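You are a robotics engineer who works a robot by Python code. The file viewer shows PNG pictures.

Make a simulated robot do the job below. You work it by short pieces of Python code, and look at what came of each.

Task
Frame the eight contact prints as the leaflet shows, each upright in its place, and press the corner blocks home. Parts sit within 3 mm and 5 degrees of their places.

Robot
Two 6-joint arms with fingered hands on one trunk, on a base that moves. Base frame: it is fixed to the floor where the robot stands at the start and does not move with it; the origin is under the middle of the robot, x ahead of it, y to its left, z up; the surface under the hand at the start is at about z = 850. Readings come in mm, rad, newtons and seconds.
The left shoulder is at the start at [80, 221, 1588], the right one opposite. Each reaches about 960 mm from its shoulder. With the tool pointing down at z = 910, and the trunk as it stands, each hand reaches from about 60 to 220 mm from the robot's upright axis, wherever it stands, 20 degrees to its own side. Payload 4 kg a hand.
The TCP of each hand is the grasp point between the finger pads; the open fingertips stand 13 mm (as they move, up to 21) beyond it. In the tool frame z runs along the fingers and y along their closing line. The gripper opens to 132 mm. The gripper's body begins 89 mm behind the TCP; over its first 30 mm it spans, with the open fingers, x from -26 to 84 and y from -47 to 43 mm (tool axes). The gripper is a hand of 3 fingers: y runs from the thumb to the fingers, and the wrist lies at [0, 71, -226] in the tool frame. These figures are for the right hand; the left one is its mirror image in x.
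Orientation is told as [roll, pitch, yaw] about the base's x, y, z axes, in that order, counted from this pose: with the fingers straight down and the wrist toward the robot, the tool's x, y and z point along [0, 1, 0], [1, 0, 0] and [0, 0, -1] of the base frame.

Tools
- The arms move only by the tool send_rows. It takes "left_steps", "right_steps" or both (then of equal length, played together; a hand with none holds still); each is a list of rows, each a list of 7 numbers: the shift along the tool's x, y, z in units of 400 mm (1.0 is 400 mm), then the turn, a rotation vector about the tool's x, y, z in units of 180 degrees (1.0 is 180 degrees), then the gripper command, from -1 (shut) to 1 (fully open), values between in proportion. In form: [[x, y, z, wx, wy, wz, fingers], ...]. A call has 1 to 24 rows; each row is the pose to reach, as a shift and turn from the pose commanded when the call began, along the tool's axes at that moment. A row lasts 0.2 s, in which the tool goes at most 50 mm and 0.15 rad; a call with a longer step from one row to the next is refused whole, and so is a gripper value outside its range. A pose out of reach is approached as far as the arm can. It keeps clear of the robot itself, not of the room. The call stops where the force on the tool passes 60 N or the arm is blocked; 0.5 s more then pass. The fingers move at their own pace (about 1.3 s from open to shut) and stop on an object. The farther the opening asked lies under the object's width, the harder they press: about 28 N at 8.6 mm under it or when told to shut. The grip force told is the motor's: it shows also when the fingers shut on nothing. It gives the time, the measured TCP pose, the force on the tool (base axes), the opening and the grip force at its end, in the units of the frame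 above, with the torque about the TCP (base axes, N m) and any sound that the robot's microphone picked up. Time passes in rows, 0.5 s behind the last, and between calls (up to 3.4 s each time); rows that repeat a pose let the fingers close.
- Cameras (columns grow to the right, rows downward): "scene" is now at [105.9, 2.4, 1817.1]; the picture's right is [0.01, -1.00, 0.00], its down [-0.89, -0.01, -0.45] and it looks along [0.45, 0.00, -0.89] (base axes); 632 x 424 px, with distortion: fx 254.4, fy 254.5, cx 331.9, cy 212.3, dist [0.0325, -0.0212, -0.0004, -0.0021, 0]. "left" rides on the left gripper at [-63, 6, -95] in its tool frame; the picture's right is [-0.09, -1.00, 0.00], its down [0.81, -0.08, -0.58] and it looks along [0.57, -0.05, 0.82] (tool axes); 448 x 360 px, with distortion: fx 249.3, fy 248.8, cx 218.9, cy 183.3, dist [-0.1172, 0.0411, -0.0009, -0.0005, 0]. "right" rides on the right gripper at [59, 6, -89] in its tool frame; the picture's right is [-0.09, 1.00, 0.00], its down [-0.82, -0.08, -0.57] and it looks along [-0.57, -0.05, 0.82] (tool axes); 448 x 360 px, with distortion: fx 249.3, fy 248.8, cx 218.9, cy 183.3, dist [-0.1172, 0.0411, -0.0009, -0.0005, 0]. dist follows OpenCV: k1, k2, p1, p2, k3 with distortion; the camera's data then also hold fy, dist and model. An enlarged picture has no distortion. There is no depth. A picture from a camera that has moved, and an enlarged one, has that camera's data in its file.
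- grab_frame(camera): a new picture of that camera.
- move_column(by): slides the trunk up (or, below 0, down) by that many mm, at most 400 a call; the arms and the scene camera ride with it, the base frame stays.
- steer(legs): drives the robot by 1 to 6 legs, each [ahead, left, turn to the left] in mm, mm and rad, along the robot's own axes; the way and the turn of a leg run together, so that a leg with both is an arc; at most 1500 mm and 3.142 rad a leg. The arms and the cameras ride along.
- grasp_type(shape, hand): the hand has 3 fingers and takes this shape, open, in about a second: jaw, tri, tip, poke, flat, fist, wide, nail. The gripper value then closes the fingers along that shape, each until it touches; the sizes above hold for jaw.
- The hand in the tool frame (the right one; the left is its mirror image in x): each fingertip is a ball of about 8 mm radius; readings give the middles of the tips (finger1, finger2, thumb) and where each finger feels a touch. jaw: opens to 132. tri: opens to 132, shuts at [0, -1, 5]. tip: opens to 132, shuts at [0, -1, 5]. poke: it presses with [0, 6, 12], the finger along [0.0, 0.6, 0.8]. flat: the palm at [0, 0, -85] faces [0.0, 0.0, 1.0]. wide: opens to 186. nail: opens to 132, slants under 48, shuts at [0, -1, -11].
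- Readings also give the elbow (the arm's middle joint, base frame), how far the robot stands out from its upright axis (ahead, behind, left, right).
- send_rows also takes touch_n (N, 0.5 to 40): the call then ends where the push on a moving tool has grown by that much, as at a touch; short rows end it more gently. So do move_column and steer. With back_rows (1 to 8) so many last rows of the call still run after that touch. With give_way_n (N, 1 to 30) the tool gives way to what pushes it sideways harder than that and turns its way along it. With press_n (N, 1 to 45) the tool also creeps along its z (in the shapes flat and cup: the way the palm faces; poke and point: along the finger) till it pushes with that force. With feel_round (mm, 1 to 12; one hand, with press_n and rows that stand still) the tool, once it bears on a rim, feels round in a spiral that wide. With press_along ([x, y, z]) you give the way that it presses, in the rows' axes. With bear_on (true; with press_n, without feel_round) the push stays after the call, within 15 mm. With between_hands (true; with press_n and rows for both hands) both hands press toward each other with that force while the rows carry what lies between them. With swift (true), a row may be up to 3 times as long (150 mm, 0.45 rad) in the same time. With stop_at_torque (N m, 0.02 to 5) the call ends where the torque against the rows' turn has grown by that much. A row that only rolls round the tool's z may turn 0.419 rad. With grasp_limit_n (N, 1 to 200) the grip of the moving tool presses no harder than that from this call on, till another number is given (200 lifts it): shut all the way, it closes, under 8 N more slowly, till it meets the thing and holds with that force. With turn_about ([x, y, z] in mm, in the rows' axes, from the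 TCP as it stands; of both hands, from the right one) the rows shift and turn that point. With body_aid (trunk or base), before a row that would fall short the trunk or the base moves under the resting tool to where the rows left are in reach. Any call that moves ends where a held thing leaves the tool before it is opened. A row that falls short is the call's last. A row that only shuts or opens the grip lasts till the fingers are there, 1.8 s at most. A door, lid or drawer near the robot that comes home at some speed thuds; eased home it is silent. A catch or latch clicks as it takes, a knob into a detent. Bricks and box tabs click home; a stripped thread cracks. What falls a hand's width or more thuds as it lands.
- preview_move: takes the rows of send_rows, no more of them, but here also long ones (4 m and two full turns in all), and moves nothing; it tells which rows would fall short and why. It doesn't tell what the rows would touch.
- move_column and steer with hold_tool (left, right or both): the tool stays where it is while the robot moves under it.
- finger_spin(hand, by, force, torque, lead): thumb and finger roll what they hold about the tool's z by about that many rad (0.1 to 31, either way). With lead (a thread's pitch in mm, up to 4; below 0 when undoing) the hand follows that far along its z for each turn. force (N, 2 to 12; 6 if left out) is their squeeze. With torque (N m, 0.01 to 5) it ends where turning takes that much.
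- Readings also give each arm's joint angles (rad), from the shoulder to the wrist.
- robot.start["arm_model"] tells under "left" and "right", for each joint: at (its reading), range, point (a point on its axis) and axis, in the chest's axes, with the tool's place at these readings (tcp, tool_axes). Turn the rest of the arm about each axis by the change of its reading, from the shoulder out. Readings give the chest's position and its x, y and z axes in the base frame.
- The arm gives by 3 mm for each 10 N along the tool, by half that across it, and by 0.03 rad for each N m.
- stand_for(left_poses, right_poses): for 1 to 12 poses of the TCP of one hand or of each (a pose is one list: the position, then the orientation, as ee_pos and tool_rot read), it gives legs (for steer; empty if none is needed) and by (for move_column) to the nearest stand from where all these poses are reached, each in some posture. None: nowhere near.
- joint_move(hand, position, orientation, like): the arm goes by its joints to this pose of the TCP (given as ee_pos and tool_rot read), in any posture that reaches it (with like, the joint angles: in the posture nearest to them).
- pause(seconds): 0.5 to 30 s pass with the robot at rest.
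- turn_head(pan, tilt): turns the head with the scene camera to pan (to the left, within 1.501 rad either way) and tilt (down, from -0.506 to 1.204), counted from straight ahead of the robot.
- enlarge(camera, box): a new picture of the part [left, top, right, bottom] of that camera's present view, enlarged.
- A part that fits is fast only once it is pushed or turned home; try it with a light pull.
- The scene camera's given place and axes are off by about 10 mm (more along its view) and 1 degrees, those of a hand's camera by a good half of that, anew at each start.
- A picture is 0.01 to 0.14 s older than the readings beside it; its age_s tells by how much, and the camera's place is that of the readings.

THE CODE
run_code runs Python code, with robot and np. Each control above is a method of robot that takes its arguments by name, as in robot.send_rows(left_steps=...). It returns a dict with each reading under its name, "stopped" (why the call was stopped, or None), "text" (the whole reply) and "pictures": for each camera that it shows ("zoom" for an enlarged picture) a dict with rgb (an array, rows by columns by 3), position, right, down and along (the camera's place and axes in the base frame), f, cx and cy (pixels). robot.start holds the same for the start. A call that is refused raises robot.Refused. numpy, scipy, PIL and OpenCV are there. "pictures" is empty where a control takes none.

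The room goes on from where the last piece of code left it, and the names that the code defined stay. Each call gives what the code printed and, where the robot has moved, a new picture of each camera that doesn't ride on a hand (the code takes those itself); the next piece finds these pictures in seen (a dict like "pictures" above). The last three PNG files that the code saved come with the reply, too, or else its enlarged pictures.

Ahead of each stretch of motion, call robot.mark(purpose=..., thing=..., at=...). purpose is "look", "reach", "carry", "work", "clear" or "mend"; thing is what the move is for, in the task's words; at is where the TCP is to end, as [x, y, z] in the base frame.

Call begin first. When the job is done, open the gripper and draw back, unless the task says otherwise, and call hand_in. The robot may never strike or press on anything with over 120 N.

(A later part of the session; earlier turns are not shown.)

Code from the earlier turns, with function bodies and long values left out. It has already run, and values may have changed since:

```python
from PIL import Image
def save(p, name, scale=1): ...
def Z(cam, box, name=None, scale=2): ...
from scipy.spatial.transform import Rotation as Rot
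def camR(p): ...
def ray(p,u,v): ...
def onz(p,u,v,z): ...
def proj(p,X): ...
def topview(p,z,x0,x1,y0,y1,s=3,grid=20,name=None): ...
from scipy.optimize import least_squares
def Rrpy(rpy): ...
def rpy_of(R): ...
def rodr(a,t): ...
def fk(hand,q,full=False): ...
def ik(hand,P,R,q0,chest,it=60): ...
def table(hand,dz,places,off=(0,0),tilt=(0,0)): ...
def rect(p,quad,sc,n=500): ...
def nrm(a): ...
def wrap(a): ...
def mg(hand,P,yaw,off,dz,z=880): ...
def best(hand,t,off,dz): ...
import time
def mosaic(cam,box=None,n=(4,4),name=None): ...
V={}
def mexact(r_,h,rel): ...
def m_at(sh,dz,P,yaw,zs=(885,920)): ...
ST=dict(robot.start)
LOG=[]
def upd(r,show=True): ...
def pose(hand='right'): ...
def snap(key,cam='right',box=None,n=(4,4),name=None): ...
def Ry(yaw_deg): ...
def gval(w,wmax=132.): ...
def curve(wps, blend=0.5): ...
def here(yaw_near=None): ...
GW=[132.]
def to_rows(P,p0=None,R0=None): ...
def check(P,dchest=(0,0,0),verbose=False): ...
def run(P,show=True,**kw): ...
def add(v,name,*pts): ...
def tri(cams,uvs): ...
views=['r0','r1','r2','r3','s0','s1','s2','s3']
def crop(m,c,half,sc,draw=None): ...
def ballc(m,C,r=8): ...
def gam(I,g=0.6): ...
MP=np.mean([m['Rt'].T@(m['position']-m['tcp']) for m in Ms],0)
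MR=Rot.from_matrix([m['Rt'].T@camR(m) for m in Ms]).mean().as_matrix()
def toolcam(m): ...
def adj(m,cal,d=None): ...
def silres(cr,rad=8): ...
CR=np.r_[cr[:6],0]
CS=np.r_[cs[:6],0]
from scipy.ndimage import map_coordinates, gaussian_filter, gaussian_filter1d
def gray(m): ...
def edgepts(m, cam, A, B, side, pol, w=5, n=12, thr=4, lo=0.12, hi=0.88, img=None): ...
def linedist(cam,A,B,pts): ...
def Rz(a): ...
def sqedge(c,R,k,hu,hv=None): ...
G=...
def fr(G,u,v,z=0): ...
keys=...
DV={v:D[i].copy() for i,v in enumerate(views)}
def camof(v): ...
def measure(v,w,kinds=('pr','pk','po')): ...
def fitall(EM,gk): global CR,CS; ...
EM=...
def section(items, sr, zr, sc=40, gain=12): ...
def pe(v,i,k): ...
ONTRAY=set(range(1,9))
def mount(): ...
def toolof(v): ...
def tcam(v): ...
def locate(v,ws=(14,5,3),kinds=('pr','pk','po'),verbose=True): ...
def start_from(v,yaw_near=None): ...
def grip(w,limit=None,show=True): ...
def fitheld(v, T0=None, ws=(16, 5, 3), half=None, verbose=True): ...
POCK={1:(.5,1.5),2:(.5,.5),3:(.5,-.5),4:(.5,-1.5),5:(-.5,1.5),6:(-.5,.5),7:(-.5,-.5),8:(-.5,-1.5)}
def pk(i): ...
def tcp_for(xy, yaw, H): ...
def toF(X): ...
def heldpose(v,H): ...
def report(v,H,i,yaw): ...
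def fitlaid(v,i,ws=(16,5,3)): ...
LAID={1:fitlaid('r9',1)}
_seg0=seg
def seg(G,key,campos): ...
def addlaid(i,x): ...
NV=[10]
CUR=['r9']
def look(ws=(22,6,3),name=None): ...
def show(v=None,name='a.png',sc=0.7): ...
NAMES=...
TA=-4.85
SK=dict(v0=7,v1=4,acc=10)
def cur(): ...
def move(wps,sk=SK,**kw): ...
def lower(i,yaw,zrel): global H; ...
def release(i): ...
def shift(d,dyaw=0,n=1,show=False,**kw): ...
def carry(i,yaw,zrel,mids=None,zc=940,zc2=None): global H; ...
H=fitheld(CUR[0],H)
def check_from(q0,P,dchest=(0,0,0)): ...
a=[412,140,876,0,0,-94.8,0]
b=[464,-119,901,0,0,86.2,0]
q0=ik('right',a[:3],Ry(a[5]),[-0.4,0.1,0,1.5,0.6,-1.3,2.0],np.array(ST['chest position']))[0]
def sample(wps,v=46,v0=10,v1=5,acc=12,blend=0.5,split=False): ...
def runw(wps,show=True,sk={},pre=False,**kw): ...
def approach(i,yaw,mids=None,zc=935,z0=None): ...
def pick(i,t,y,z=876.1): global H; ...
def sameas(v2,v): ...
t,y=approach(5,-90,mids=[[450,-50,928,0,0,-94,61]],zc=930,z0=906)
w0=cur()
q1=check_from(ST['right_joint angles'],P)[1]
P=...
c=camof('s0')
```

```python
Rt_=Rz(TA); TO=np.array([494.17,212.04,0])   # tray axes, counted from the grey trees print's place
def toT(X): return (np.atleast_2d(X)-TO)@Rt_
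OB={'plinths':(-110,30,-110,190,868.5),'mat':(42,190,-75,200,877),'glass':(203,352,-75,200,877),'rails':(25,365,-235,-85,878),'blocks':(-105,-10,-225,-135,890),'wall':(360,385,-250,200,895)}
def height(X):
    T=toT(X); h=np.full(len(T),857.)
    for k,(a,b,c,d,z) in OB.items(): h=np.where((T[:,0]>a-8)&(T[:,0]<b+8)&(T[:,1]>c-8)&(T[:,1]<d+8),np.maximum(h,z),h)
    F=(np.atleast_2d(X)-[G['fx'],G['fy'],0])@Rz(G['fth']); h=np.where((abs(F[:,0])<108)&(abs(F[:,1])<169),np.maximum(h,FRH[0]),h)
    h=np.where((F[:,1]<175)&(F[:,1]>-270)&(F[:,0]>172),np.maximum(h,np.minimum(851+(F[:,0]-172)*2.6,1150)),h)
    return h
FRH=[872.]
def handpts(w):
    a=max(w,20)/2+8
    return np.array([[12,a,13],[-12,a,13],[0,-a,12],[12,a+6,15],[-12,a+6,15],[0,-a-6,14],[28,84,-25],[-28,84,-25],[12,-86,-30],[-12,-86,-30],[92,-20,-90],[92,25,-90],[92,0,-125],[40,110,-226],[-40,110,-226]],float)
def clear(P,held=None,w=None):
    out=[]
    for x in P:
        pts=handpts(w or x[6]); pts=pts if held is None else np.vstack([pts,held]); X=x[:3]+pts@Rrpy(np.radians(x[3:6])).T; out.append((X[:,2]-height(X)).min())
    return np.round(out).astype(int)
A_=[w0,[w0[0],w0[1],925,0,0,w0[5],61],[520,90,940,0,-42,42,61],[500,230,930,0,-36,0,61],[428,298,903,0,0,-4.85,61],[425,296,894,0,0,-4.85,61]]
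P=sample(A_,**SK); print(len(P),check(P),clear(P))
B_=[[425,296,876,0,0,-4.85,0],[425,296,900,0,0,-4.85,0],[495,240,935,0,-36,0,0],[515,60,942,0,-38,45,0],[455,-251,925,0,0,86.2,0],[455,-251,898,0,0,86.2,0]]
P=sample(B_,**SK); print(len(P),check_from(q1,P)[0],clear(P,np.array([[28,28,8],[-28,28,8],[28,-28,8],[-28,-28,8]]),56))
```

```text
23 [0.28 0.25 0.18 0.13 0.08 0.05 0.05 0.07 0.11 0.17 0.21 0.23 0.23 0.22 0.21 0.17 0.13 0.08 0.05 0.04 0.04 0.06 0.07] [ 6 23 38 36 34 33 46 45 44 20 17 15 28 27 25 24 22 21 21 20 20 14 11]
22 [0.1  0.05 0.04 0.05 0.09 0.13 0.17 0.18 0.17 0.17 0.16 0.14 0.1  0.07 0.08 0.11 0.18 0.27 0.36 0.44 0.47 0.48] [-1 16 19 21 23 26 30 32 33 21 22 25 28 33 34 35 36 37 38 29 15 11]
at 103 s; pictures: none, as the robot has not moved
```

```python
y=0+TA; t=np.array([G['x7'],G['y7']])-(Ry(y)@[0,-0.8,0])[:2]
robot.mark(purpose="reach",thing=NAMES[7],at=[float(t[0]),float(t[1]),876.1])
move([w0,[w0[0],w0[1],925,0,0,w0[5],61],[520,90,940,0,-42,42,61],[500,230,932,0,-36,0,61],[t[0]+3,t[1]+2,904,0,0,y,61],[t[0],t[1],896,0,0,y,61]]); look(); show(name='b.png')
pick(7,t,y)
carry(7,90,884,mids=[[495,240,936,0,-36,0,0],[515,60,942,0,-38,45,0]],zc=900,zc2=925)
if lower(7,90,884): release(7)
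else: show()
```

```text
[23] margin 0.04 every row is in reach
t 108.0 stop: None | pos [425.6, 295.0, 896.0] rot [-0.06 -0.23 -5.1 ] F [-0.2, -0.5, -0.5] w 60.5 gf 0.1
    right_wrist_torque: [0.0, -0.03, -0.01] | right_fingertips: [[12.4, 37.9, 4.9], [-12.2, 38.6, 5.5], [-0.6, -39.1, 3.5]] | right_joint angles: [-0.681, 0.562, 0.0, 0.909, 0.499, -1.96, 0.843] | right joints allow a turn about the tool's z of: [2.094, -0.175] | robot x, y, heading: [-31.1, 151.4, -0.002] | chest position: [-25.9, 153.8, 1493.0]
located r46 edges 4 res 0.09 out 0 D [0.38 1.25 0.29] [ 0. -0. -0.] | tool [426.01 294.75 895.76] [-0.12 -0.18 -5.06] read [425.6 295.  896. ]
located r47 edges 4 res 0.13 out 0 D [-0.1   0.35 -0.48] [ 0.01 -0.   -0.01] | tool [426.38 296.35 875.67] [ 0.11  0.19 -4.98] read [425.9 296.8 875.8]
t 110.6 stop: None | pos [426.0, 296.5, 876.7] rot [ 0.11  0.23 -5.04] F [0.1, 0.2, -0.5] w 52.1 gf 5.0
    right_mean force: [-0.29, 0.32, 0.07] | right_wrist_torque: [0.01, -0.01, 0.01] | right_fingertips: [[11.8, 35.0, 5.2], [-11.6, 34.6, 7.6], [-0.2, -35.1, 3.6]] | right_touch: [[12.0, 27.8, 5.1], [-11.6, 27.9, 6.1], [0.2, -27.5, 3.3]] | right_joint angles: [-0.681, 0.592, 0.0, 0.798, 0.492, -1.892, 0.801] | right joints allow a turn about the tool's z of: [2.094, -3.84] | robot x, y, heading: [-31.1, 151.4, -0.002] | chest position: [-25.8, 153.9, 1493.0]
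held [-0.35 -0.28  2.06] [ 0.48  0.02 -0.13] edges [16, 13, 16, 13] rms 0.11
[22] margin 0.05 every row is in reach
t 115.5 stop: None | pos [455.6, -250.8, 897.9] rot [-0.06 -0.17 86.34] F [-0.3, 0.6, -0.4] w 52.1 gf 4.8
    right_wrist_torque: [0.0, -0.01, 0.0] | right_fingertips: [[13.2, 34.3, 5.9], [-11.8, 33.8, 4.9], [-0.2, -35.1, 3.6]] | right_touch: [[12.3, 27.8, 4.8], [-12.4, 27.3, 5.6], [-0.4, -28.0, 4.1]] | right_joint angles: [0.265, 0.108, 0.0, 1.576, -0.677, -1.531, -1.796] | right joints allow a turn about the tool's z of: [0.873, -1.047] | robot x, y, heading: [-31.1, 151.5, -0.002] | chest position: [-26.4, 151.8, 1492.8]
located r49 edges 22 res 0.92 out 0 D [0.82 1.32 0.92] [-0.1   0.09 -0.06] | tool [ 456.82 -249.83  898.97] [-0.02 -0.1  86.18] read [ 455.6 -250.8  897.9]
held [-2.02 -1.3   4.75] [-0.88 -2.   -0.63] edges [16, 6, 16, 13] rms 0.23
located r50 edges 20 res 0.55 out 2 D [ 0.72 -0.15  0.14] [-0.02  0.08 -0.03] | tool [ 454.37 -249.6   884.  ] [-0.03 -0.12 85.64] read [ 452.5 -249.6  883.7]
held [-1.27 -0.41  1.96] [ 0.19 -4.37 -0.3 ] edges [16, 13, 16, 13] rms 1.16
print vs pocket [0.08 0.87] top z 882.0 tilt [-4.4   0.08] yaw err -0.25
t 117.6 stop: None | pos [452.2, -249.5, 883.5] rot [ 0.   -0.11 85.66] F [-0.5, 0.7, 0.0] w 60.3 gf 0.0
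    right_mean force: [0.05, -0.09, 0.0] | right_wrist_torque: [0.01, -0.01, -0.01] | right_fingertips: [[12.3, 37.7, 4.9], [-11.9, 37.9, 4.6], [-0.1, -38.7, 4.2]] | right_joint angles: [0.265, 0.105, 0.0, 1.539, -0.681, -1.503, -1.761] | right joints allow a turn about the tool's z of: [0.873, -1.047] | robot x, y, heading: [-31.1, 151.4, -0.002] | chest position: [-26.6, 151.7, 1492.8]
located r51 edges 20 res 0.56 out 2 D [ 0.77 -0.19  0.05] [-0.02  0.07 -0.04] | tool [ 454.09 -249.52  883.8 ] [-0.02 -0.13 85.64] read [ 452.2 -249.5  883.5]
print 7 in pocket: off [-0.07  0.22] top above floor 5.57 tilt [0.14 0.11] yaw 0.5 edges [16, 16, 16, 16] rms 0.08
at 118 s; pictures: scene, b.png, a.png
```

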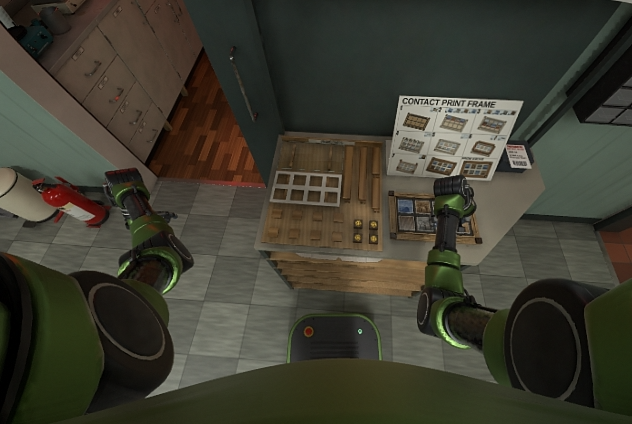

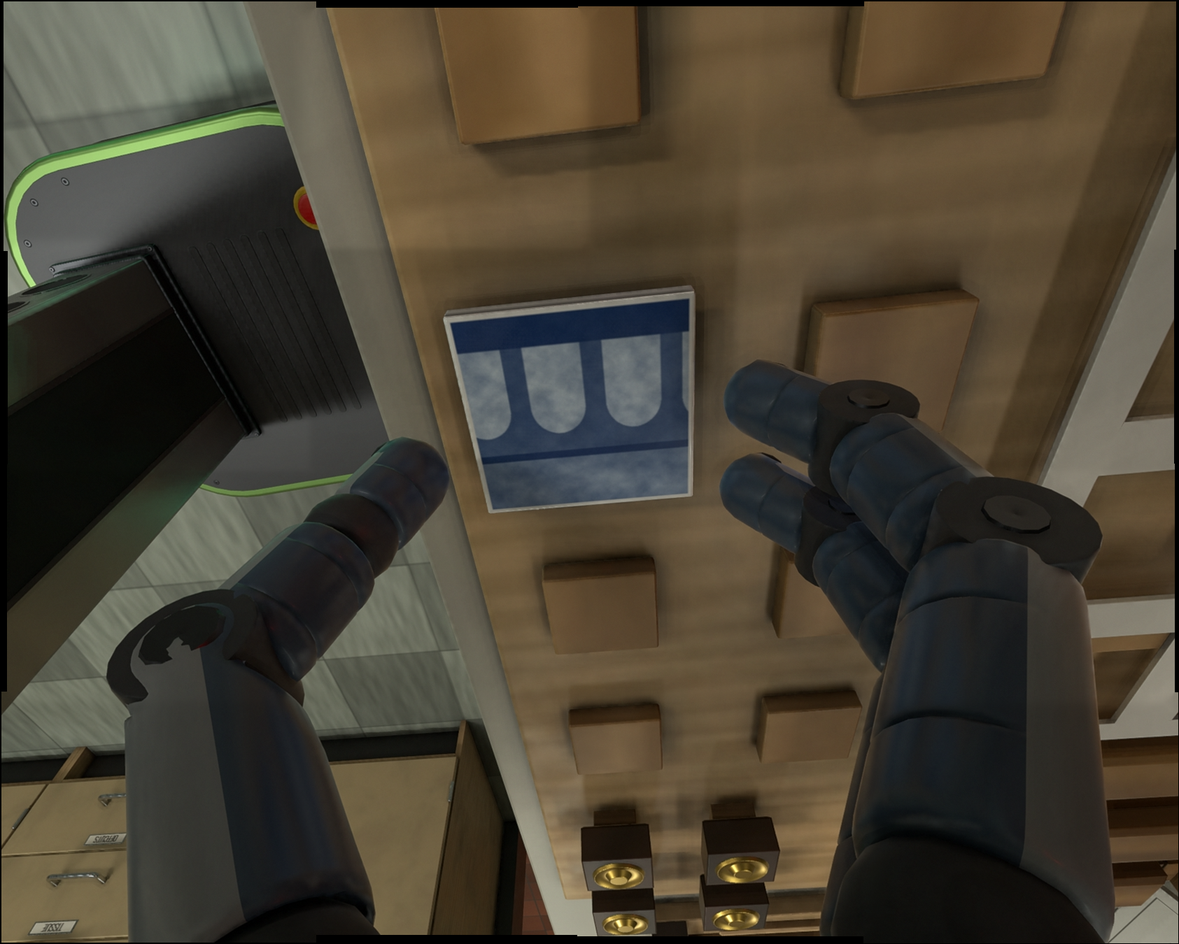

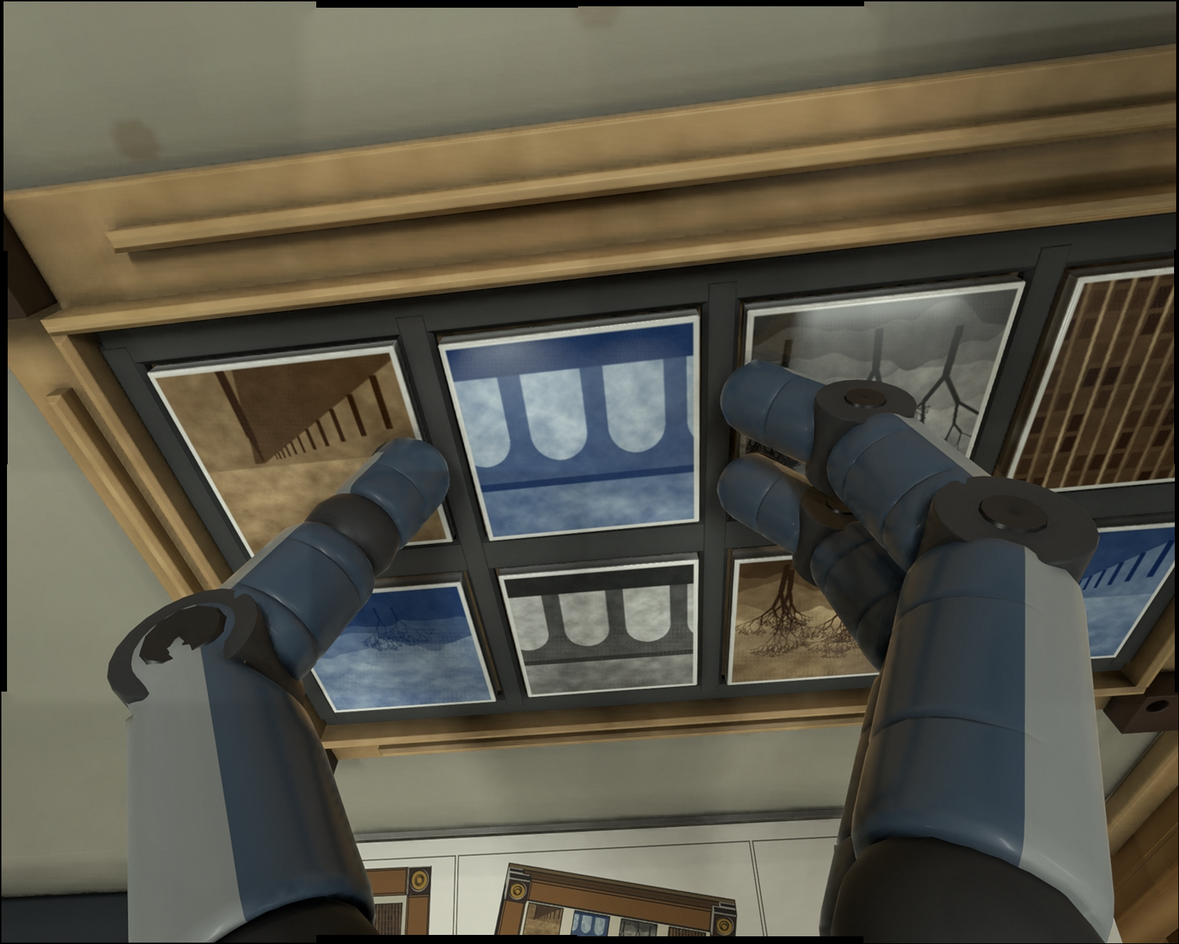

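```python
from scipy.sparse import lil_matrix
for i,x in LAID.items(): G['lx%d'%i],G['ly%d'%i],G['la%d'%i]=x[0],x[1],np.degrees(x[5])
G['zl']=868.7; G.update(mx=614.4,my=258.3,ma=-4.85,mz=876.,mu=72.5,mv=134.5,mw=25.)
def matseg(c,R,key,G=G):
    if key[1]=='o': A,B,n=sqedge(c,R,key[2],G['mu'],G['mv']); f=key[3]; A,B=A+(B-A)*f[0],A+(B-A)*f[1]; return A,B,n,-1
    A,B,n=sqedge(c+R@[key[1]*G['pu'],key[2]*G['pv'],0],R,key[3],G['mw']); return A,B,-n,-1   # n points off the card
MATKEYS=[('mt','o',k,(j/q,(j+1)/q)) for k in range(4) for q in [4 if k%2==0 else 2] for j in range(q)]+[('mt',a,b,k) for a in(.5,-.5) for b in(1.5,.5,-.5,-1.5) for k in range(4)]
def seg(G,key,campos):
    if key[0]=='ld':
        i=key[1]; A,B,n=sqedge(np.array([G['lx%d'%i],G['ly%d'%i],G['zl']]),Rz(G['la%d'%i]),key[2],G['pin']); return A,B,n,1
    if key[0]=='mt': return matseg(np.array([G['mx'],G['my'],G['mz']]),Rz(G['ma']),key,G)
    return _seg0(G,key,campos)
keys+=MATKEYS
def measure(v,w,kinds=('pr','pk','po')):
    cam=camof(v); out=[]
    for key in keys:
        if key[0] not in kinds: continue
        A,B,n,pol=seg(G,key,cam['position']); dd=cam['position']-A
        if key[0]=='pk' and dd@n>0.8*dd[2]: continue
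        if key[0]=='po' and pol<0: continue
        if key[0]=='mt' and dd@n>0.02*dd[2]: continue
        pts=edgepts(V[v],cam,A,B,n,pol,w=w,thr=5 if key[0]!='pk' else 10)
        if len(pts): out.append((key,pts))
    return out
def fitall(EM,gk,nfev=12):
    global CR,CS
    vs=list(EM); nv=len(vs)
    PP={v:np.array([[p[:len(p)//2].mean(0),p[len(p)//2:].mean(0)] for _,p in EM[v]]) for v in vs}
    def up(x):
        g=dict(G); g.update(zip(gk,x[14+6*nv:])); return x[:7],x[7:14],x[14:14+6*nv].reshape(-1,6),g
    cache={}
    def res(x,detail=False):
        cr,cs,D,g=up(x); out=[]; det={}; gkey=tuple(x[14+6*nv:])
        if gkey not in cache:
            if len(cache)>3: cache.clear()
            cache[gkey]={v:np.array([seg(g,key,V[v]['position'])[:2] for key,_ in EM[v]]) for v in vs}
        for i,v in enumerate(vs):
            cam=adj(V[v],cr if v[0]=='r' else cs,D[i]); AB=cache[gkey][v]
            uv=proj(cam,np.stack([AB[:,0]*.9+AB[:,1]*.1,AB[:,0]*.1+AB[:,1]*.9],1).reshape(-1,3)).reshape(-1,2,2)
            d=uv[:,1]-uv[:,0]; d/=np.linalg.norm(d,axis=1)[:,None]; nn=np.stack([-d[:,1],d[:,0]],1)
            rr=((PP[v]-uv[:,:1])*nn[:,None]).sum(2).ravel(); det[v]=(len(rr),float(round(1.48*np.median(np.abs(rr)),2)),int((np.abs(rr)>1.5).sum())); out.append(rr/0.4)
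        if detail: return det
        out=np.concatenate(out); out=np.sign(out)*np.sqrt(2*np.log1p(out**2/2))
        return np.r_[out,cr/np.r_[[8,8,25],[.01]*3,.003],cs/np.r_[[10,10,25],[.02]*3,.003],(D/np.r_[[.6]*3,[.001]*3]).ravel(),silres(cr)/1.5]
    x0=np.r_[CR,CS,np.concatenate([DV.get(v,np.zeros(6)) for v in vs]),[G[k] for k in gk]]
    def jac(x):
        f0=res(x); J=np.zeros((len(f0),len(x))); rows=np.r_[0,np.cumsum([2*len(EM[v]) for v in vs])]; h=1e-5
        for j in list(range(14)):
            y=x.copy(); y[j]+=h; J[:,j]=(res(y)-f0)/h
        for k in range(6):
            y=x.copy(); y[14+k:14+6*nv:6]+=h; df=(res(y)-f0)/h
            for i in range(nv): J[rows[i]:rows[i+1],14+6*i+k]=df[rows[i]:rows[i+1]]; J[rows[-1]+14+6*i+k,14+6*i+k]=df[rows[-1]+14+6*i+k]
        for j in range(14+6*nv,len(x)):
            y=x.copy(); y[j]+=h; J[:,j]=(res(y)-f0)/h
        return J
    s=least_squares(res,x0,jac=jac,x_scale='jac',max_nfev=nfev)
    CR,CS,D,g=up(s.x); G.update(g); DV.update(zip(vs,D)); sd=np.sqrt(np.diag(np.linalg.pinv(s.jac.T@s.jac)))
    print(res(s.x,True)); return sd
use=views+['r4','r5','r7','r9','r10','r13','r16','r19','r21','r25','r27','r28','r31','r33','r34','r37','r39','r40','r43','r45','r46','r49','r51']
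t=time.time()
base={v:[e for e in EM[v] if e[0][0]!='mt'] for v in use}
E2={v:base[v]+(measure(v,8,('mt',)) if v in('s0','s1','r2','r3','r4','r5','r10','r16','r28','r34','r46') else []) for v in use}
sd=fitall(E2,['mx','my','ma','mz','mu','mv','mw'],8); print(time.time()-t)
print({k:round(float(G[k]),2) for k in ['mx','my','ma','mz','mu','mv','mw']})
```

```text
{'r0': (56, 0.18, 0), 'r1': (76, 0.1, 0), 'r2': (80, 0.15, 0), 'r3': (74, 0.21, 1), 's0': (180, 0.22, 2), 's1': (142, 0.18, 1), 's2': (140, 0.17, 1), 's3': (138, 0.13, 1), 'r4': (56, 0.21, 0), 'r5': (46, 0.21, 6), 'r7': (40, 0.13, 0), 'r9': (34, 0.15, 0), 'r10': (36, 0.29, 0), 'r13': (42, 0.18, 0), 'r16': (34, 0.25, 0), 'r19': (46, 0.32, 4), 'r21': (44, 0.43, 2), 'r25': (38, 0.25, 4), 'r27': (34, 0.17, 2), 'r28': (34, 0.49, 2), 'r31': (38, 0.68, 5), 'r33': (30, 0.74, 2), 'r34': (20, 0.43, 6), 'r37': (32, 0.42, 2), 'r39': (28, 0.22, 2), 'r40': (12, 0.19, 0), 'r43': (42, 0.45, 4), 'r45': (42, 0.58, 3), 'r46': (12, 0.12, 0), 'r49': (44, 0.86, 0), 'r51': (40, 0.47, 3)}
1.6621692180633545
{'mx': 614.48, 'my': 258.08, 'ma': -4.82, 'mz': 875.96, 'mu': 73.54, 'mv': 134.52, 'mw': 24.97}
at 118 s; pictures: none, as the robot has not moved
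```

```python
for it in range(2):
    sd=fitall(E2,list(G),15)
print('CR',CR[:3],np.degrees(CR[3:6]),CR[6]*100,'sd',sd[:3],np.degrees(sd[3:6])); print('CS',CS[:3],np.degrees(CS[3:6]),CS[6]*100)
print({k:round(float(v),2) for k,v in G.items()})
for i in range(1,9): print(i,toF([G['lx%d'%i],G['ly%d'%i],0])[:2]-np.array(POCK[i])*[G['pu'],G['pv']],round(G['la%d'%i]-G['fth'],2))
hv=[v for v in use if v[0]=='r']; Ds=np.array([DV[v] for v in hv]); print('D sd',Ds[:,:3].std(0),np.degrees(Ds[:,3:].std(0)),'mean',Ds[:,:3].mean(0))
allr=[v for v in V if v[0]=='r']; mm=np.array([V[v]['Rt'].T@(V[v]['position']-V[v]['tcp']) for v in allr]); print('mount',mm.mean(0),mm.std(0),MP)
print(np.degrees((Rot.from_matrix([V[v]['Rt'].T@camR(V[v]) for v in allr]).mean()*Rot.from_matrix(MR).inv()).as_rotvec()))
```

```text
code48:58: RuntimeWarning: invalid value encountered in sqrt
  CR,CS,D,g=up(s.x); G.update(g); DV.update(zip(vs,D)); sd=np.sqrt(np.diag(np.linalg.pinv(s.jac.T@s.jac)))
{'r0': (56, 0.14, 0), 'r1': (76, 0.15, 0), 'r2': (80, 0.11, 0), 'r3': (74, 0.15, 0), 's0': (180, 0.24, 2), 's1': (142, 0.17, 1), 's2': (140, 0.18, 1), 's3': (138, 0.17, 1), 'r4': (56, 0.13, 0), 'r5': (46, 0.2, 4), 'r7': (40, 0.13, 0), 'r9': (34, 0.19, 0), 'r10': (36, 0.13, 0), 'r13': (42, 0.09, 0), 'r16': (34, 0.13, 0), 'r19': (46, 0.11, 0), 'r21': (44, 0.15, 0), 'r25': (38, 0.11, 0), 'r27': (34, 0.16, 0), 'r28': (34, 0.23, 2), 'r31': (38, 0.11, 0), 'r33': (30, 0.17, 0), 'r34': (20, 0.35, 5), 'r37': (32, 0.13, 0), 'r39': (28, 0.12, 0), 'r40': (12, 0.1, 0), 'r43': (42, 0.13, 0), 'r45': (42, 0.16, 0), 'r46': (12, 0.19, 0), 'r49': (44, 0.11, 0), 'r51': (40, 0.11, 0)}
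{'r0': (56, 0.14, 0), 'r1': (76, 0.15, 0), 'r2': (80, 0.11, 0), 'r3': (74, 0.15, 0), 's0': (180, 0.24, 2), 's1': (142, 0.17, 1), 's2': (140, 0.18, 1), 's3': (138, 0.17, 1), 'r4': (56, 0.13, 0), 'r5': (46, 0.21, 4), 'r7': (40, 0.13, 0), 'r9': (34, 0.19, 0), 'r10': (36, 0.13, 0), 'r13': (42, 0.09, 0), 'r16': (34, 0.13, 0), 'r19': (46, 0.11, 0), 'r21': (44, 0.15, 0), 'r25': (38, 0.11, 0), 'r27': (34, 0.16, 0), 'r28': (34, 0.23, 2), 'r31': (38, 0.11, 0), 'r33': (30, 0.17, 0), 'r34': (20, 0.35, 5), 'r37': (32, 0.13, 0), 'r39': (28, 0.12, 0), 'r40': (12, 0.1, 0), 'r43': (42, 0.13, 0), 'r45': (42, 0.16, 0), 'r46': (12, 0.19, 0), 'r49': (44, 0.11, 0), 'r51': (40, 0.11, 0)}
CR [ -1.16  -0.62 -22.41] [ 0.11 -0.08  0.4 ] 0.10265777016048609 sd [0.14 0.36 0.54] [0.02 0.02 0.03]
CS [ -3.48  -0.39 -10.76] [0.05 0.09 0.78] 0.3155155882532806
{'fx': 492.27, 'fy': -220.47, 'fth': -3.87, 'zf': 863.3, 'pu': 69.98, 'pv': 65.99, 'ps': 28.99, 'hw': 1.66, 'zp': 872.32, 'U': 99.86, 'Vv': 160.76, 'post': 20.81, 'zt': 873.02, 'pin': 26.55, 'x1': 500.79, 'y1': 289.3, 'a1': -4.91, 'x2': 418.4, 'y2': 218.09, 'a2': -4.9, 'x3': 487.56, 'y3': 133.92, 'a3': -4.94, 'x4': 431.67, 'y4': 373.47, 'a4': -4.9, 'x5': 411.85, 'y5': 140.38, 'a5': -4.84, 'x6': 494.15, 'y6': 211.63, 'a6': -4.89, 'x7': 425.09, 'y7': 295.79, 'a7': -4.94, 'x8': 507.41, 'y8': 367.05, 'a8': -4.96, 'lx1': 533.45, 'ly1': -123.65, 'la1': -4.63, 'lx2': 529.66, 'ly2': -189.76, 'la2': -3.93, 'lx3': 523.96, 'ly3': -255.24, 'la3': -3.94, 'lx4': 520.51, 'ly4': -321.95, 'la4': -4.01, 'lx6': 459.34, 'ly6': -185.31, 'la6': -3.84, 'lx8': 450.13, 'ly8': -316.0, 'la8': -3.72, 'lx5': 464.0, 'ly5': -119.11, 'la5': -3.51, 'lx7': 435112.76, 'ly7': 292501.7, 'la7': 2076931.37, 'zl': 868.25, 'mx': 614.51, 'my': 257.54, 'ma': -4.87, 'mz': 876.03, 'mu': 73.55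, 'mv': 134.53, 'mw': 24.95}
1 [-0.43  0.39] -0.77
2 [0.25 0.17] -0.07
3 [-1.02  0.44] -0.08
4 [ 0.03 -0.35] -0.15
5 [-0.05  0.24] 0.36
6 [-0.23 -0.13] 0.02
7 [413921.28 321404.1 ] 2076935.24
8 [-0.61  0.83] 0.15
D sd [0.45 0.54 0.54] [0.05 0.05 0.04] mean [0. 0. 0.]
mount [ 59.28   5.34 -89.11] [0.68 0.8  0.74] [ 59.33   4.62 -89.04]
[-0.04 -0.06  0.04]
at 118 s; pictures: none, as the robot has not moved
```

```python
def setlaid(i,x): G['lx%d'%i],G['ly%d'%i],G['la%d'%i]=x[0],x[1],np.degrees(x[5])
setlaid(7,fitlaid('r51',7))
def rays(v,A,B,n,sr,z,minpk=2.0,ax=None):
    # edges across a long straight part: offset at height z, slope (offset per mm of height), strength
    cam=camof(v); g=np.log(gray(V[v])+15)*60; ss=np.arange(sr[0],sr[1],0.04); acc=0
    for t in np.linspace(0,1,25):
        p=A+t*(B-A); uv=proj(cam,np.stack([p[0]+ss*n[0],p[1]+ss*n[1],np.full(len(ss),z)],1)); acc=acc+map_coordinates(g,[uv[:,1],uv[:,0]],order=1)/25
    px=np.linalg.norm(np.diff(uv,axis=0),axis=1).mean(); gr=gaussian_filter1d(acc,max(1,0.5/px),order=1)/px; a=np.abs(gr); out=[]
    cs_=(cam['position']-A)[:2]@n[:2]
    for k in range(2,len(ss)-2):
        if a[k]>minpk and a[k]>=a[k-1] and a[k]>a[k+1]: out.append('%.2f(%+.0f)'%(ss[k],gr[k]))
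    print(v,'slope %.3f'%((cs_-np.mean(sr))/(cam['position'][2]-z)),' '.join(out))
Rf=Rz(G['fth']); U_,V_=Rf[:,0],Rf[:,1]
print('back fence, at z 871')
for v,a,b in(('r1',60,110),('r7',20,80),('r9',20,80),('r13',0,60),('r21',-110,-70),('r0',0,60)): rays(v,fr(G,0,a),fr(G,0,b),U_,(69,81),871,1.2)
print('front fence')
for v,a,b in(('r45',60,110),('r51',-60,0),('r21',-110,-70),('r39',-70,-20),('r7',50,100)): rays(v,fr(G,0,a),fr(G,0,b),-U_,(66,84),871,1.2)
print('left fence')
for v,a,b in(('r1',0,60),('r7',45,68),('r45',-68,-50),('r33',0,30)): rays(v,fr(G,a,0),fr(G,b,0),V_,(130,143),871,1.2)
print('right fence')
for v,a,b in(('r27',50,68),('r39',0,40),('r0',0,60)): rays(v,fr(G,a,0),fr(G,b,0),-V_,(128,145),871,1.2)
print('mat edge, at its top')
Rm=Rz(G['ma']); mc=np.array([G['mx'],G['my'],0])
for v in('r4','r5','r28'): rays(v,mc+Rm@[0,20,0],mc+Rm@[0,46,0],-Rm[:,0],(57,62),G['mz'],1.2) if v!='r28' else None
rays('r5',mc+Rm@[-55,0,0],mc+Rm@[-40,0,0],Rm[:,1],(70,78),G['mz'],1.2); rays('r5',mc+Rm@[-55,0,0],mc+Rm@[-40,0,0],-Rm[:,1],(52,61),G['mz'],1.2)
rays('r46',mc+Rm@[0,-20,0],mc+Rm@[0,30,0],-Rm[:,0],(70,80),G['mz'],1.2);rays('r47',mc+Rm@[0,-20,0],mc+Rm@[0,30,0],-Rm[:,0],(70,80),G['mz'],1.2)
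```

```text
print 7 in pocket: off [-0.1   0.24] top above floor 4.99 tilt [0.13 0.03] yaw 0.49 edges [16, 16, 16, 16] rms 0.08
back fence, at z 871
r1 slope 0.028 72.96(-16) 74.16(+34) 76.68(-6) 78.00(-7)
r7 slope 0.250 73.92(-8) 74.36(+24) 75.32(+4) 76.16(-2) 76.44(+1) 76.72(-2) 77.88(-7) 79.20(-4) 79.64(+9)
r9 slope 0.265 74.00(-8) 74.36(+25) 75.28(+4) 76.16(-2) 76.44(+1) 76.72(-2) 77.88(-6) 78.60(-2) 79.32(-4) 79.72(+9)
r13 slope 0.251 73.88(-7) 74.32(+23) 75.28(+5) 76.12(-1) 76.40(+3) 76.72(-2) 77.88(-6) 79.20(-4) 79.64(+10)
r21 slope -0.391 71.00(-16) 71.60(-3) 72.08(+24) 72.64(+3) 74.56(+9) 77.32(-6) 78.12(-8) 80.44(+2)
r0 slope 0.206 73.64(-11) 74.24(+28) 76.48(-5) 77.88(-8) 78.72(-5) 79.48(+4)
front fence
r45 slope 0.262 66.08(-6) 66.80(+12) 71.92(-3) 72.48(-2) 72.80(-2) 73.96(-5) 74.32(+28) 75.24(+8) 76.36(+3) 77.88(-4) 78.92(-2) 79.76(+1) 81.24(+1)
r51 slope 0.290 66.16(-5) 66.96(+13) 71.48(-2) 71.96(-3) 72.48(-3) 72.80(-3) 74.00(-4) 74.32(+27) 75.24(+11) 76.36(+3) 77.92(-5) 79.04(-2) 79.96(+2)
r21 slope -0.849 67.04(-3) 67.36(-6) 67.80(-2) 68.16(-5) 68.88(-9) 69.08(+2) 69.60(-6) 70.40(-4) 71.12(-4) 71.32(+1) 71.88(-5) 72.64(-5) 73.00(-1) 73.40(-5) 73.72(-1) 74.08(-5) 74.68(+3) 74.88(-3) 75.28(-1) 75.64(-5) 75.96(-2) 76.32(-5) 76.72(-1) 76.96(+1) 77.12(-3) 77.48(-2) 77.84(-5) 78.24(-5) 78.56(-5) 78.96(-2) 79.36(-5) 79.68(-2) 80.04(-5) 80.40(-2) 80.84(-5) 81.12(-2) 81.60(-5) 82.28(-5)
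r39 slope -0.908 66.52(-1) 68.36(-3) 68.96(+2) 71.80(+2) 74.76(+5) 77.08(+6) 78.36(-12) 80.80(-5) 83.76(+3)
r7 slope -1.342 66.32(-3) 68.36(+2) 71.08(+3) 74.76(+10) 77.56(+8) 78.92(-27) 82.48(+11)
left fence
r1 slope 0.472 131.08(-14) 131.92(+2) 135.28(+15) 137.20(-4) 138.92(-12) 140.80(-3) 142.36(+13)
r7 slope -0.310 133.36(-4) 133.88(+5) 135.08(-8) 135.60(+7) 137.12(+5) 138.28(-2) 139.04(-4)
r45 slope -0.264 132.68(-2) 133.56(-9) 134.08(+18) 134.76(+4) 135.36(+3) 139.04(-13) 140.72(+2)
r33 slope -0.936 130.56(-11) 131.28(+5) 131.60(-3) 132.16(+2) 132.48(-4) 133.08(+1) 133.36(-4) 134.24(-5) 134.48(-1) 135.08(-5) 135.68(+5) 135.96(-2) 136.84(-5) 137.12(-3) 137.72(-5) 138.56(-5) 139.40(-7) 139.68(-2) 140.32(-6) 140.52(-2) 141.20(-7) 141.44(-6) 142.04(-5) 142.88(-5)
right fence
r27 slope -0.256 128.36(+6) 133.60(-10) 134.12(+13) 134.76(+4) 135.52(+8) 138.16(-3) 139.04(-8) 140.84(+2) 141.72(+1)
r39 slope -0.267 128.28(+6) 133.52(-8) 134.12(+6) 134.60(+4) 135.48(+9) 138.28(-3) 138.96(-5) 144.84(-1)
r0 slope -1.040 129.68(-5) 131.60(+4) 135.48(+15) 137.88(+2) 139.36(-12) 140.76(-13) 142.28(+1) 144.40(+16)
mat edge, at its top
r4 slope -0.136 57.48(-2) 58.00(-2) 58.32(-2) 59.76(+7) 60.12(+7)
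r5 slope -0.146 57.76(-2) 58.20(-2) 58.48(-2) 59.72(+7) 60.12(+7)
r5 slope -0.532 74.00(-22) 74.32(+3) 74.80(+3)
r5 slope -0.685 52.88(-5) 54.76(-2) 55.68(-2) 56.00(-2) 56.60(+9) 57.96(+4) 58.92(-5)
r46 slope 0.878 73.56(-5) 75.08(-5) 78.48(+1)
r47 slope 1.035 70.16(+7) 71.08(+7) 72.04(+5) 72.32(-2) 72.96(+6) 73.56(-4) 75.44(-5)
at 118 s; pictures: none, as the robot has not moved
```

```python
for v,x0 in(('r36',[0,-.8,4.2,0,0,0]),('r37',[.3,-1,5,-.013,.04,0]),('r38',[.3,-1,5,-.013,.04,0])): fitheld(v,np.array(x0),ws=(4,3,2))
for v in('r48','r49','r50'): fitheld(v,np.array([-.35,-.3,2.2,0,0,0]),ws=(5,3,2))
for v in('r12','r13','r14','r24','r25','r26'): fitheld(v,np.array([0.3,-1,3.3,0,0,0]),ws=(8,3,2))
Image.fromarray(np.vstack([np.hstack([gam(crop(V[v],(830,640),(280,200),1.4)) for v in vv]) for vv in(('r36','r38'),('r48','r50'))])).save('a.png')
tips=np.array([l['right_fingertips'] for l in LOG if 'right_fingertips' in l and l['right_gripper_width']<70]); tips=np.unique(tips,axis=0); print(len(tips),tips.mean(0),np.median(tips,0))
tc=np.array([l['right_touch'] for l in LOG if 'right_touch' in l and not isinstance(l['right_touch'],str) and all(x is not None and not isinstance(x,str) for x in l['right_touch'])]); print(tc.mean(0))
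```

```text
held [-0.1  -0.75  4.28] [-0.26  0.37 -0.02] edges [16, 13, 16, 13] rms 0.1
held [ 0.28 -1.03  5.14] [-0.71  2.27  0.12] edges [16, 13, 12, 12] rms 0.14
held [ 0.28 -1.03  5.15] [-0.72  2.27  0.12] edges [16, 13, 12, 12] rms 0.12
held [-0.39 -0.24  2.15] [ 0.51  0.02 -0.07] edges [16, 13, 16, 13] rms 0.11
held [-0.55 -0.4   2.24] [-0.1   0.07 -0.1 ] edges [16, 12, 16, 13] rms 0.1
held [-0.56 -0.4   2.25] [-0.09  0.06 -0.1 ] edges [16, 12, 16, 13] rms 0.09
held [ 0.02 -0.85  3.62] [0.23 0.34 0.17] edges [16, 12, 16, 14] rms 0.17
held [ 0.24 -1.07  3.7 ] [-0.38  0.02  0.23] edges [16, 13, 16, 13] rms 0.09
held [ 0.24 -1.07  3.7 ] [-0.41  0.01  0.23] edges [16, 13, 16, 13] rms 0.08
held [ 0.69 -1.11  3.02] [-0.21  0.    0.15] edges [16, 14, 16, 13] rms 0.09
held [ 1.05 -1.12  3.26] [-0.56 -0.02  0.13] edges [16, 14, 16, 13] rms 0.16
held [ 1.05 -1.12  3.27] [-0.56 -0.03  0.13] edges [16, 14, 14, 13] rms 0.15
21 [[ 12.08  36.33   5.17]
 [-11.94  36.27   5.14]
 [  0.   -37.2    3.89]] [[ 12.   37.7   5.3]
 [-11.9  37.5   4.9]
 [ -0.1 -38.4   3.9]]
[[ 11.97  28.01   5.1 ]
 [-11.37  28.13   5.2 ]
 [ -0.05 -27.91   4.67]]
at 118 s; pictures: a.png
```

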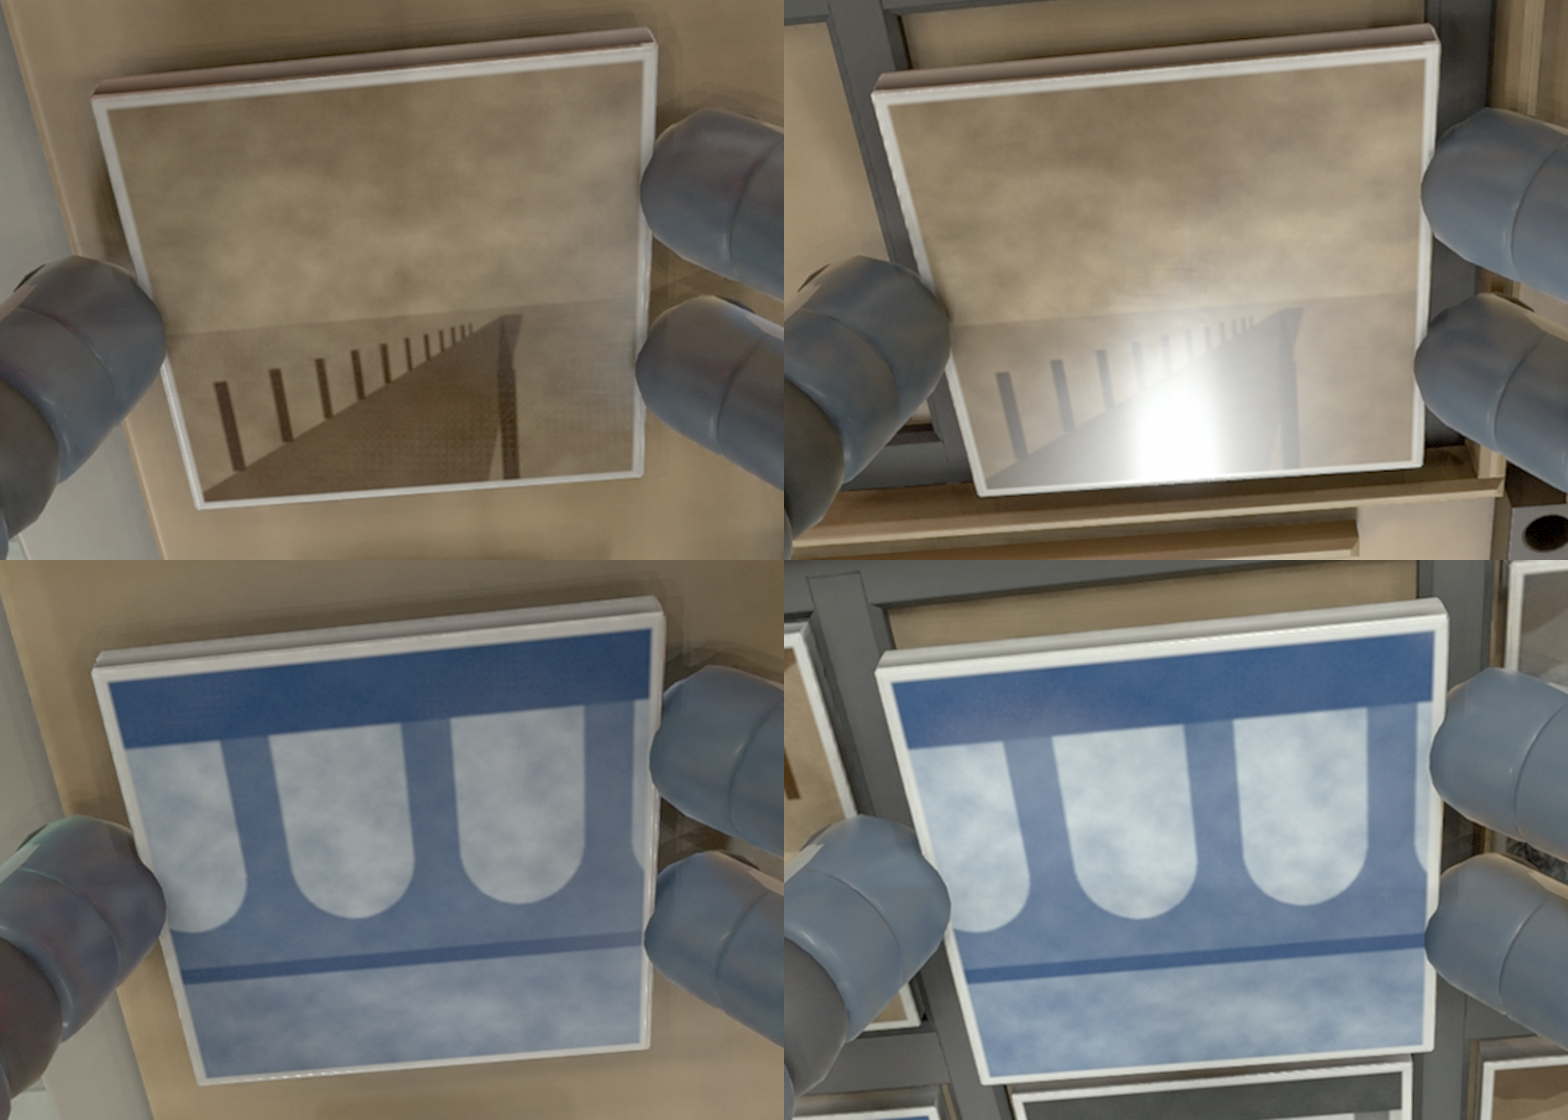

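```python
def mat_pt(u,v): return (np.array([G['mx'],G['my'],0])+Rz(G['ma'])@[u,v,0])[:2]
yM=180+G['ma']; tM=mat_pt(-31.75,-20)-(Ry(yM)@[0,-0.6,0])[:2]; print(tM)
robot.mark(purpose="reach",thing="mat",at=[float(tM[0]),float(tM[1]),879.6])
w0=cur(); wps=[w0,[w0[0],w0[1],930,0,0,w0[5],61],[tM[0],tM[1],935,0,0,yM,89],[tM[0],tM[1],898,0,0,yM,89]]
P=sample(wps,**SK); print(check(P),clear(P)); print(check_from(check_from(ST['right_joint angles'],P)[1],[np.array([tM[0],tM[1],879,0,0,yM])]))
KINDS=['mt']
move(wps); look(); show(sc=1)
```

```text
[580.57 240.36]
[0.49 0.45 0.41 0.42 0.44 0.46 0.48 0.51 0.55 0.59 0.64 0.7  0.77 0.72 0.68 0.69 0.72 0.72] [ 3 19 41 43 44 44 46 27 28 41 41 42 43 44 43 24 11  7]
(array([0.77]), array([-0.6 ,  0.54,  0.  ,  0.88, -0.54, -0.92, -2.23]))
[18] margin 0.41 every row is in reach
t 121.7 stop: None | pos [581.0, 240.7, 896.1] rot [  0.29  -0.17 175.1 ] F [0.6, 0.4, -0.7] w 88.1 gf 0.0
    right_wrist_torque: [-0.01, -0.02, -0.01] | right_fingertips: [[11.7, 51.8, 5.7], [-12.0, 51.4, 4.6], [0.3, -52.9, 3.9]] | right_joint angles: [-0.606, 0.515, 0.0, 0.988, -0.513, -0.993, -2.281] | right joints allow a turn about the tool's z of: [0.873, -0.524] | robot x, y, heading: [-31.1, 151.4, -0.002] | chest position: [-25.8, 153.5, 1492.1]
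located r52 edges 18 res 0.17 out 0 D [0.59 0.04 1.3 ] [-0.1  -0.03 -0.03] | tool [579.77 240.58 895.61] [  0.3   -0.17 175.1 ] read [581.  240.7 896.1]
at 122 s; pictures: scene, a.png
```

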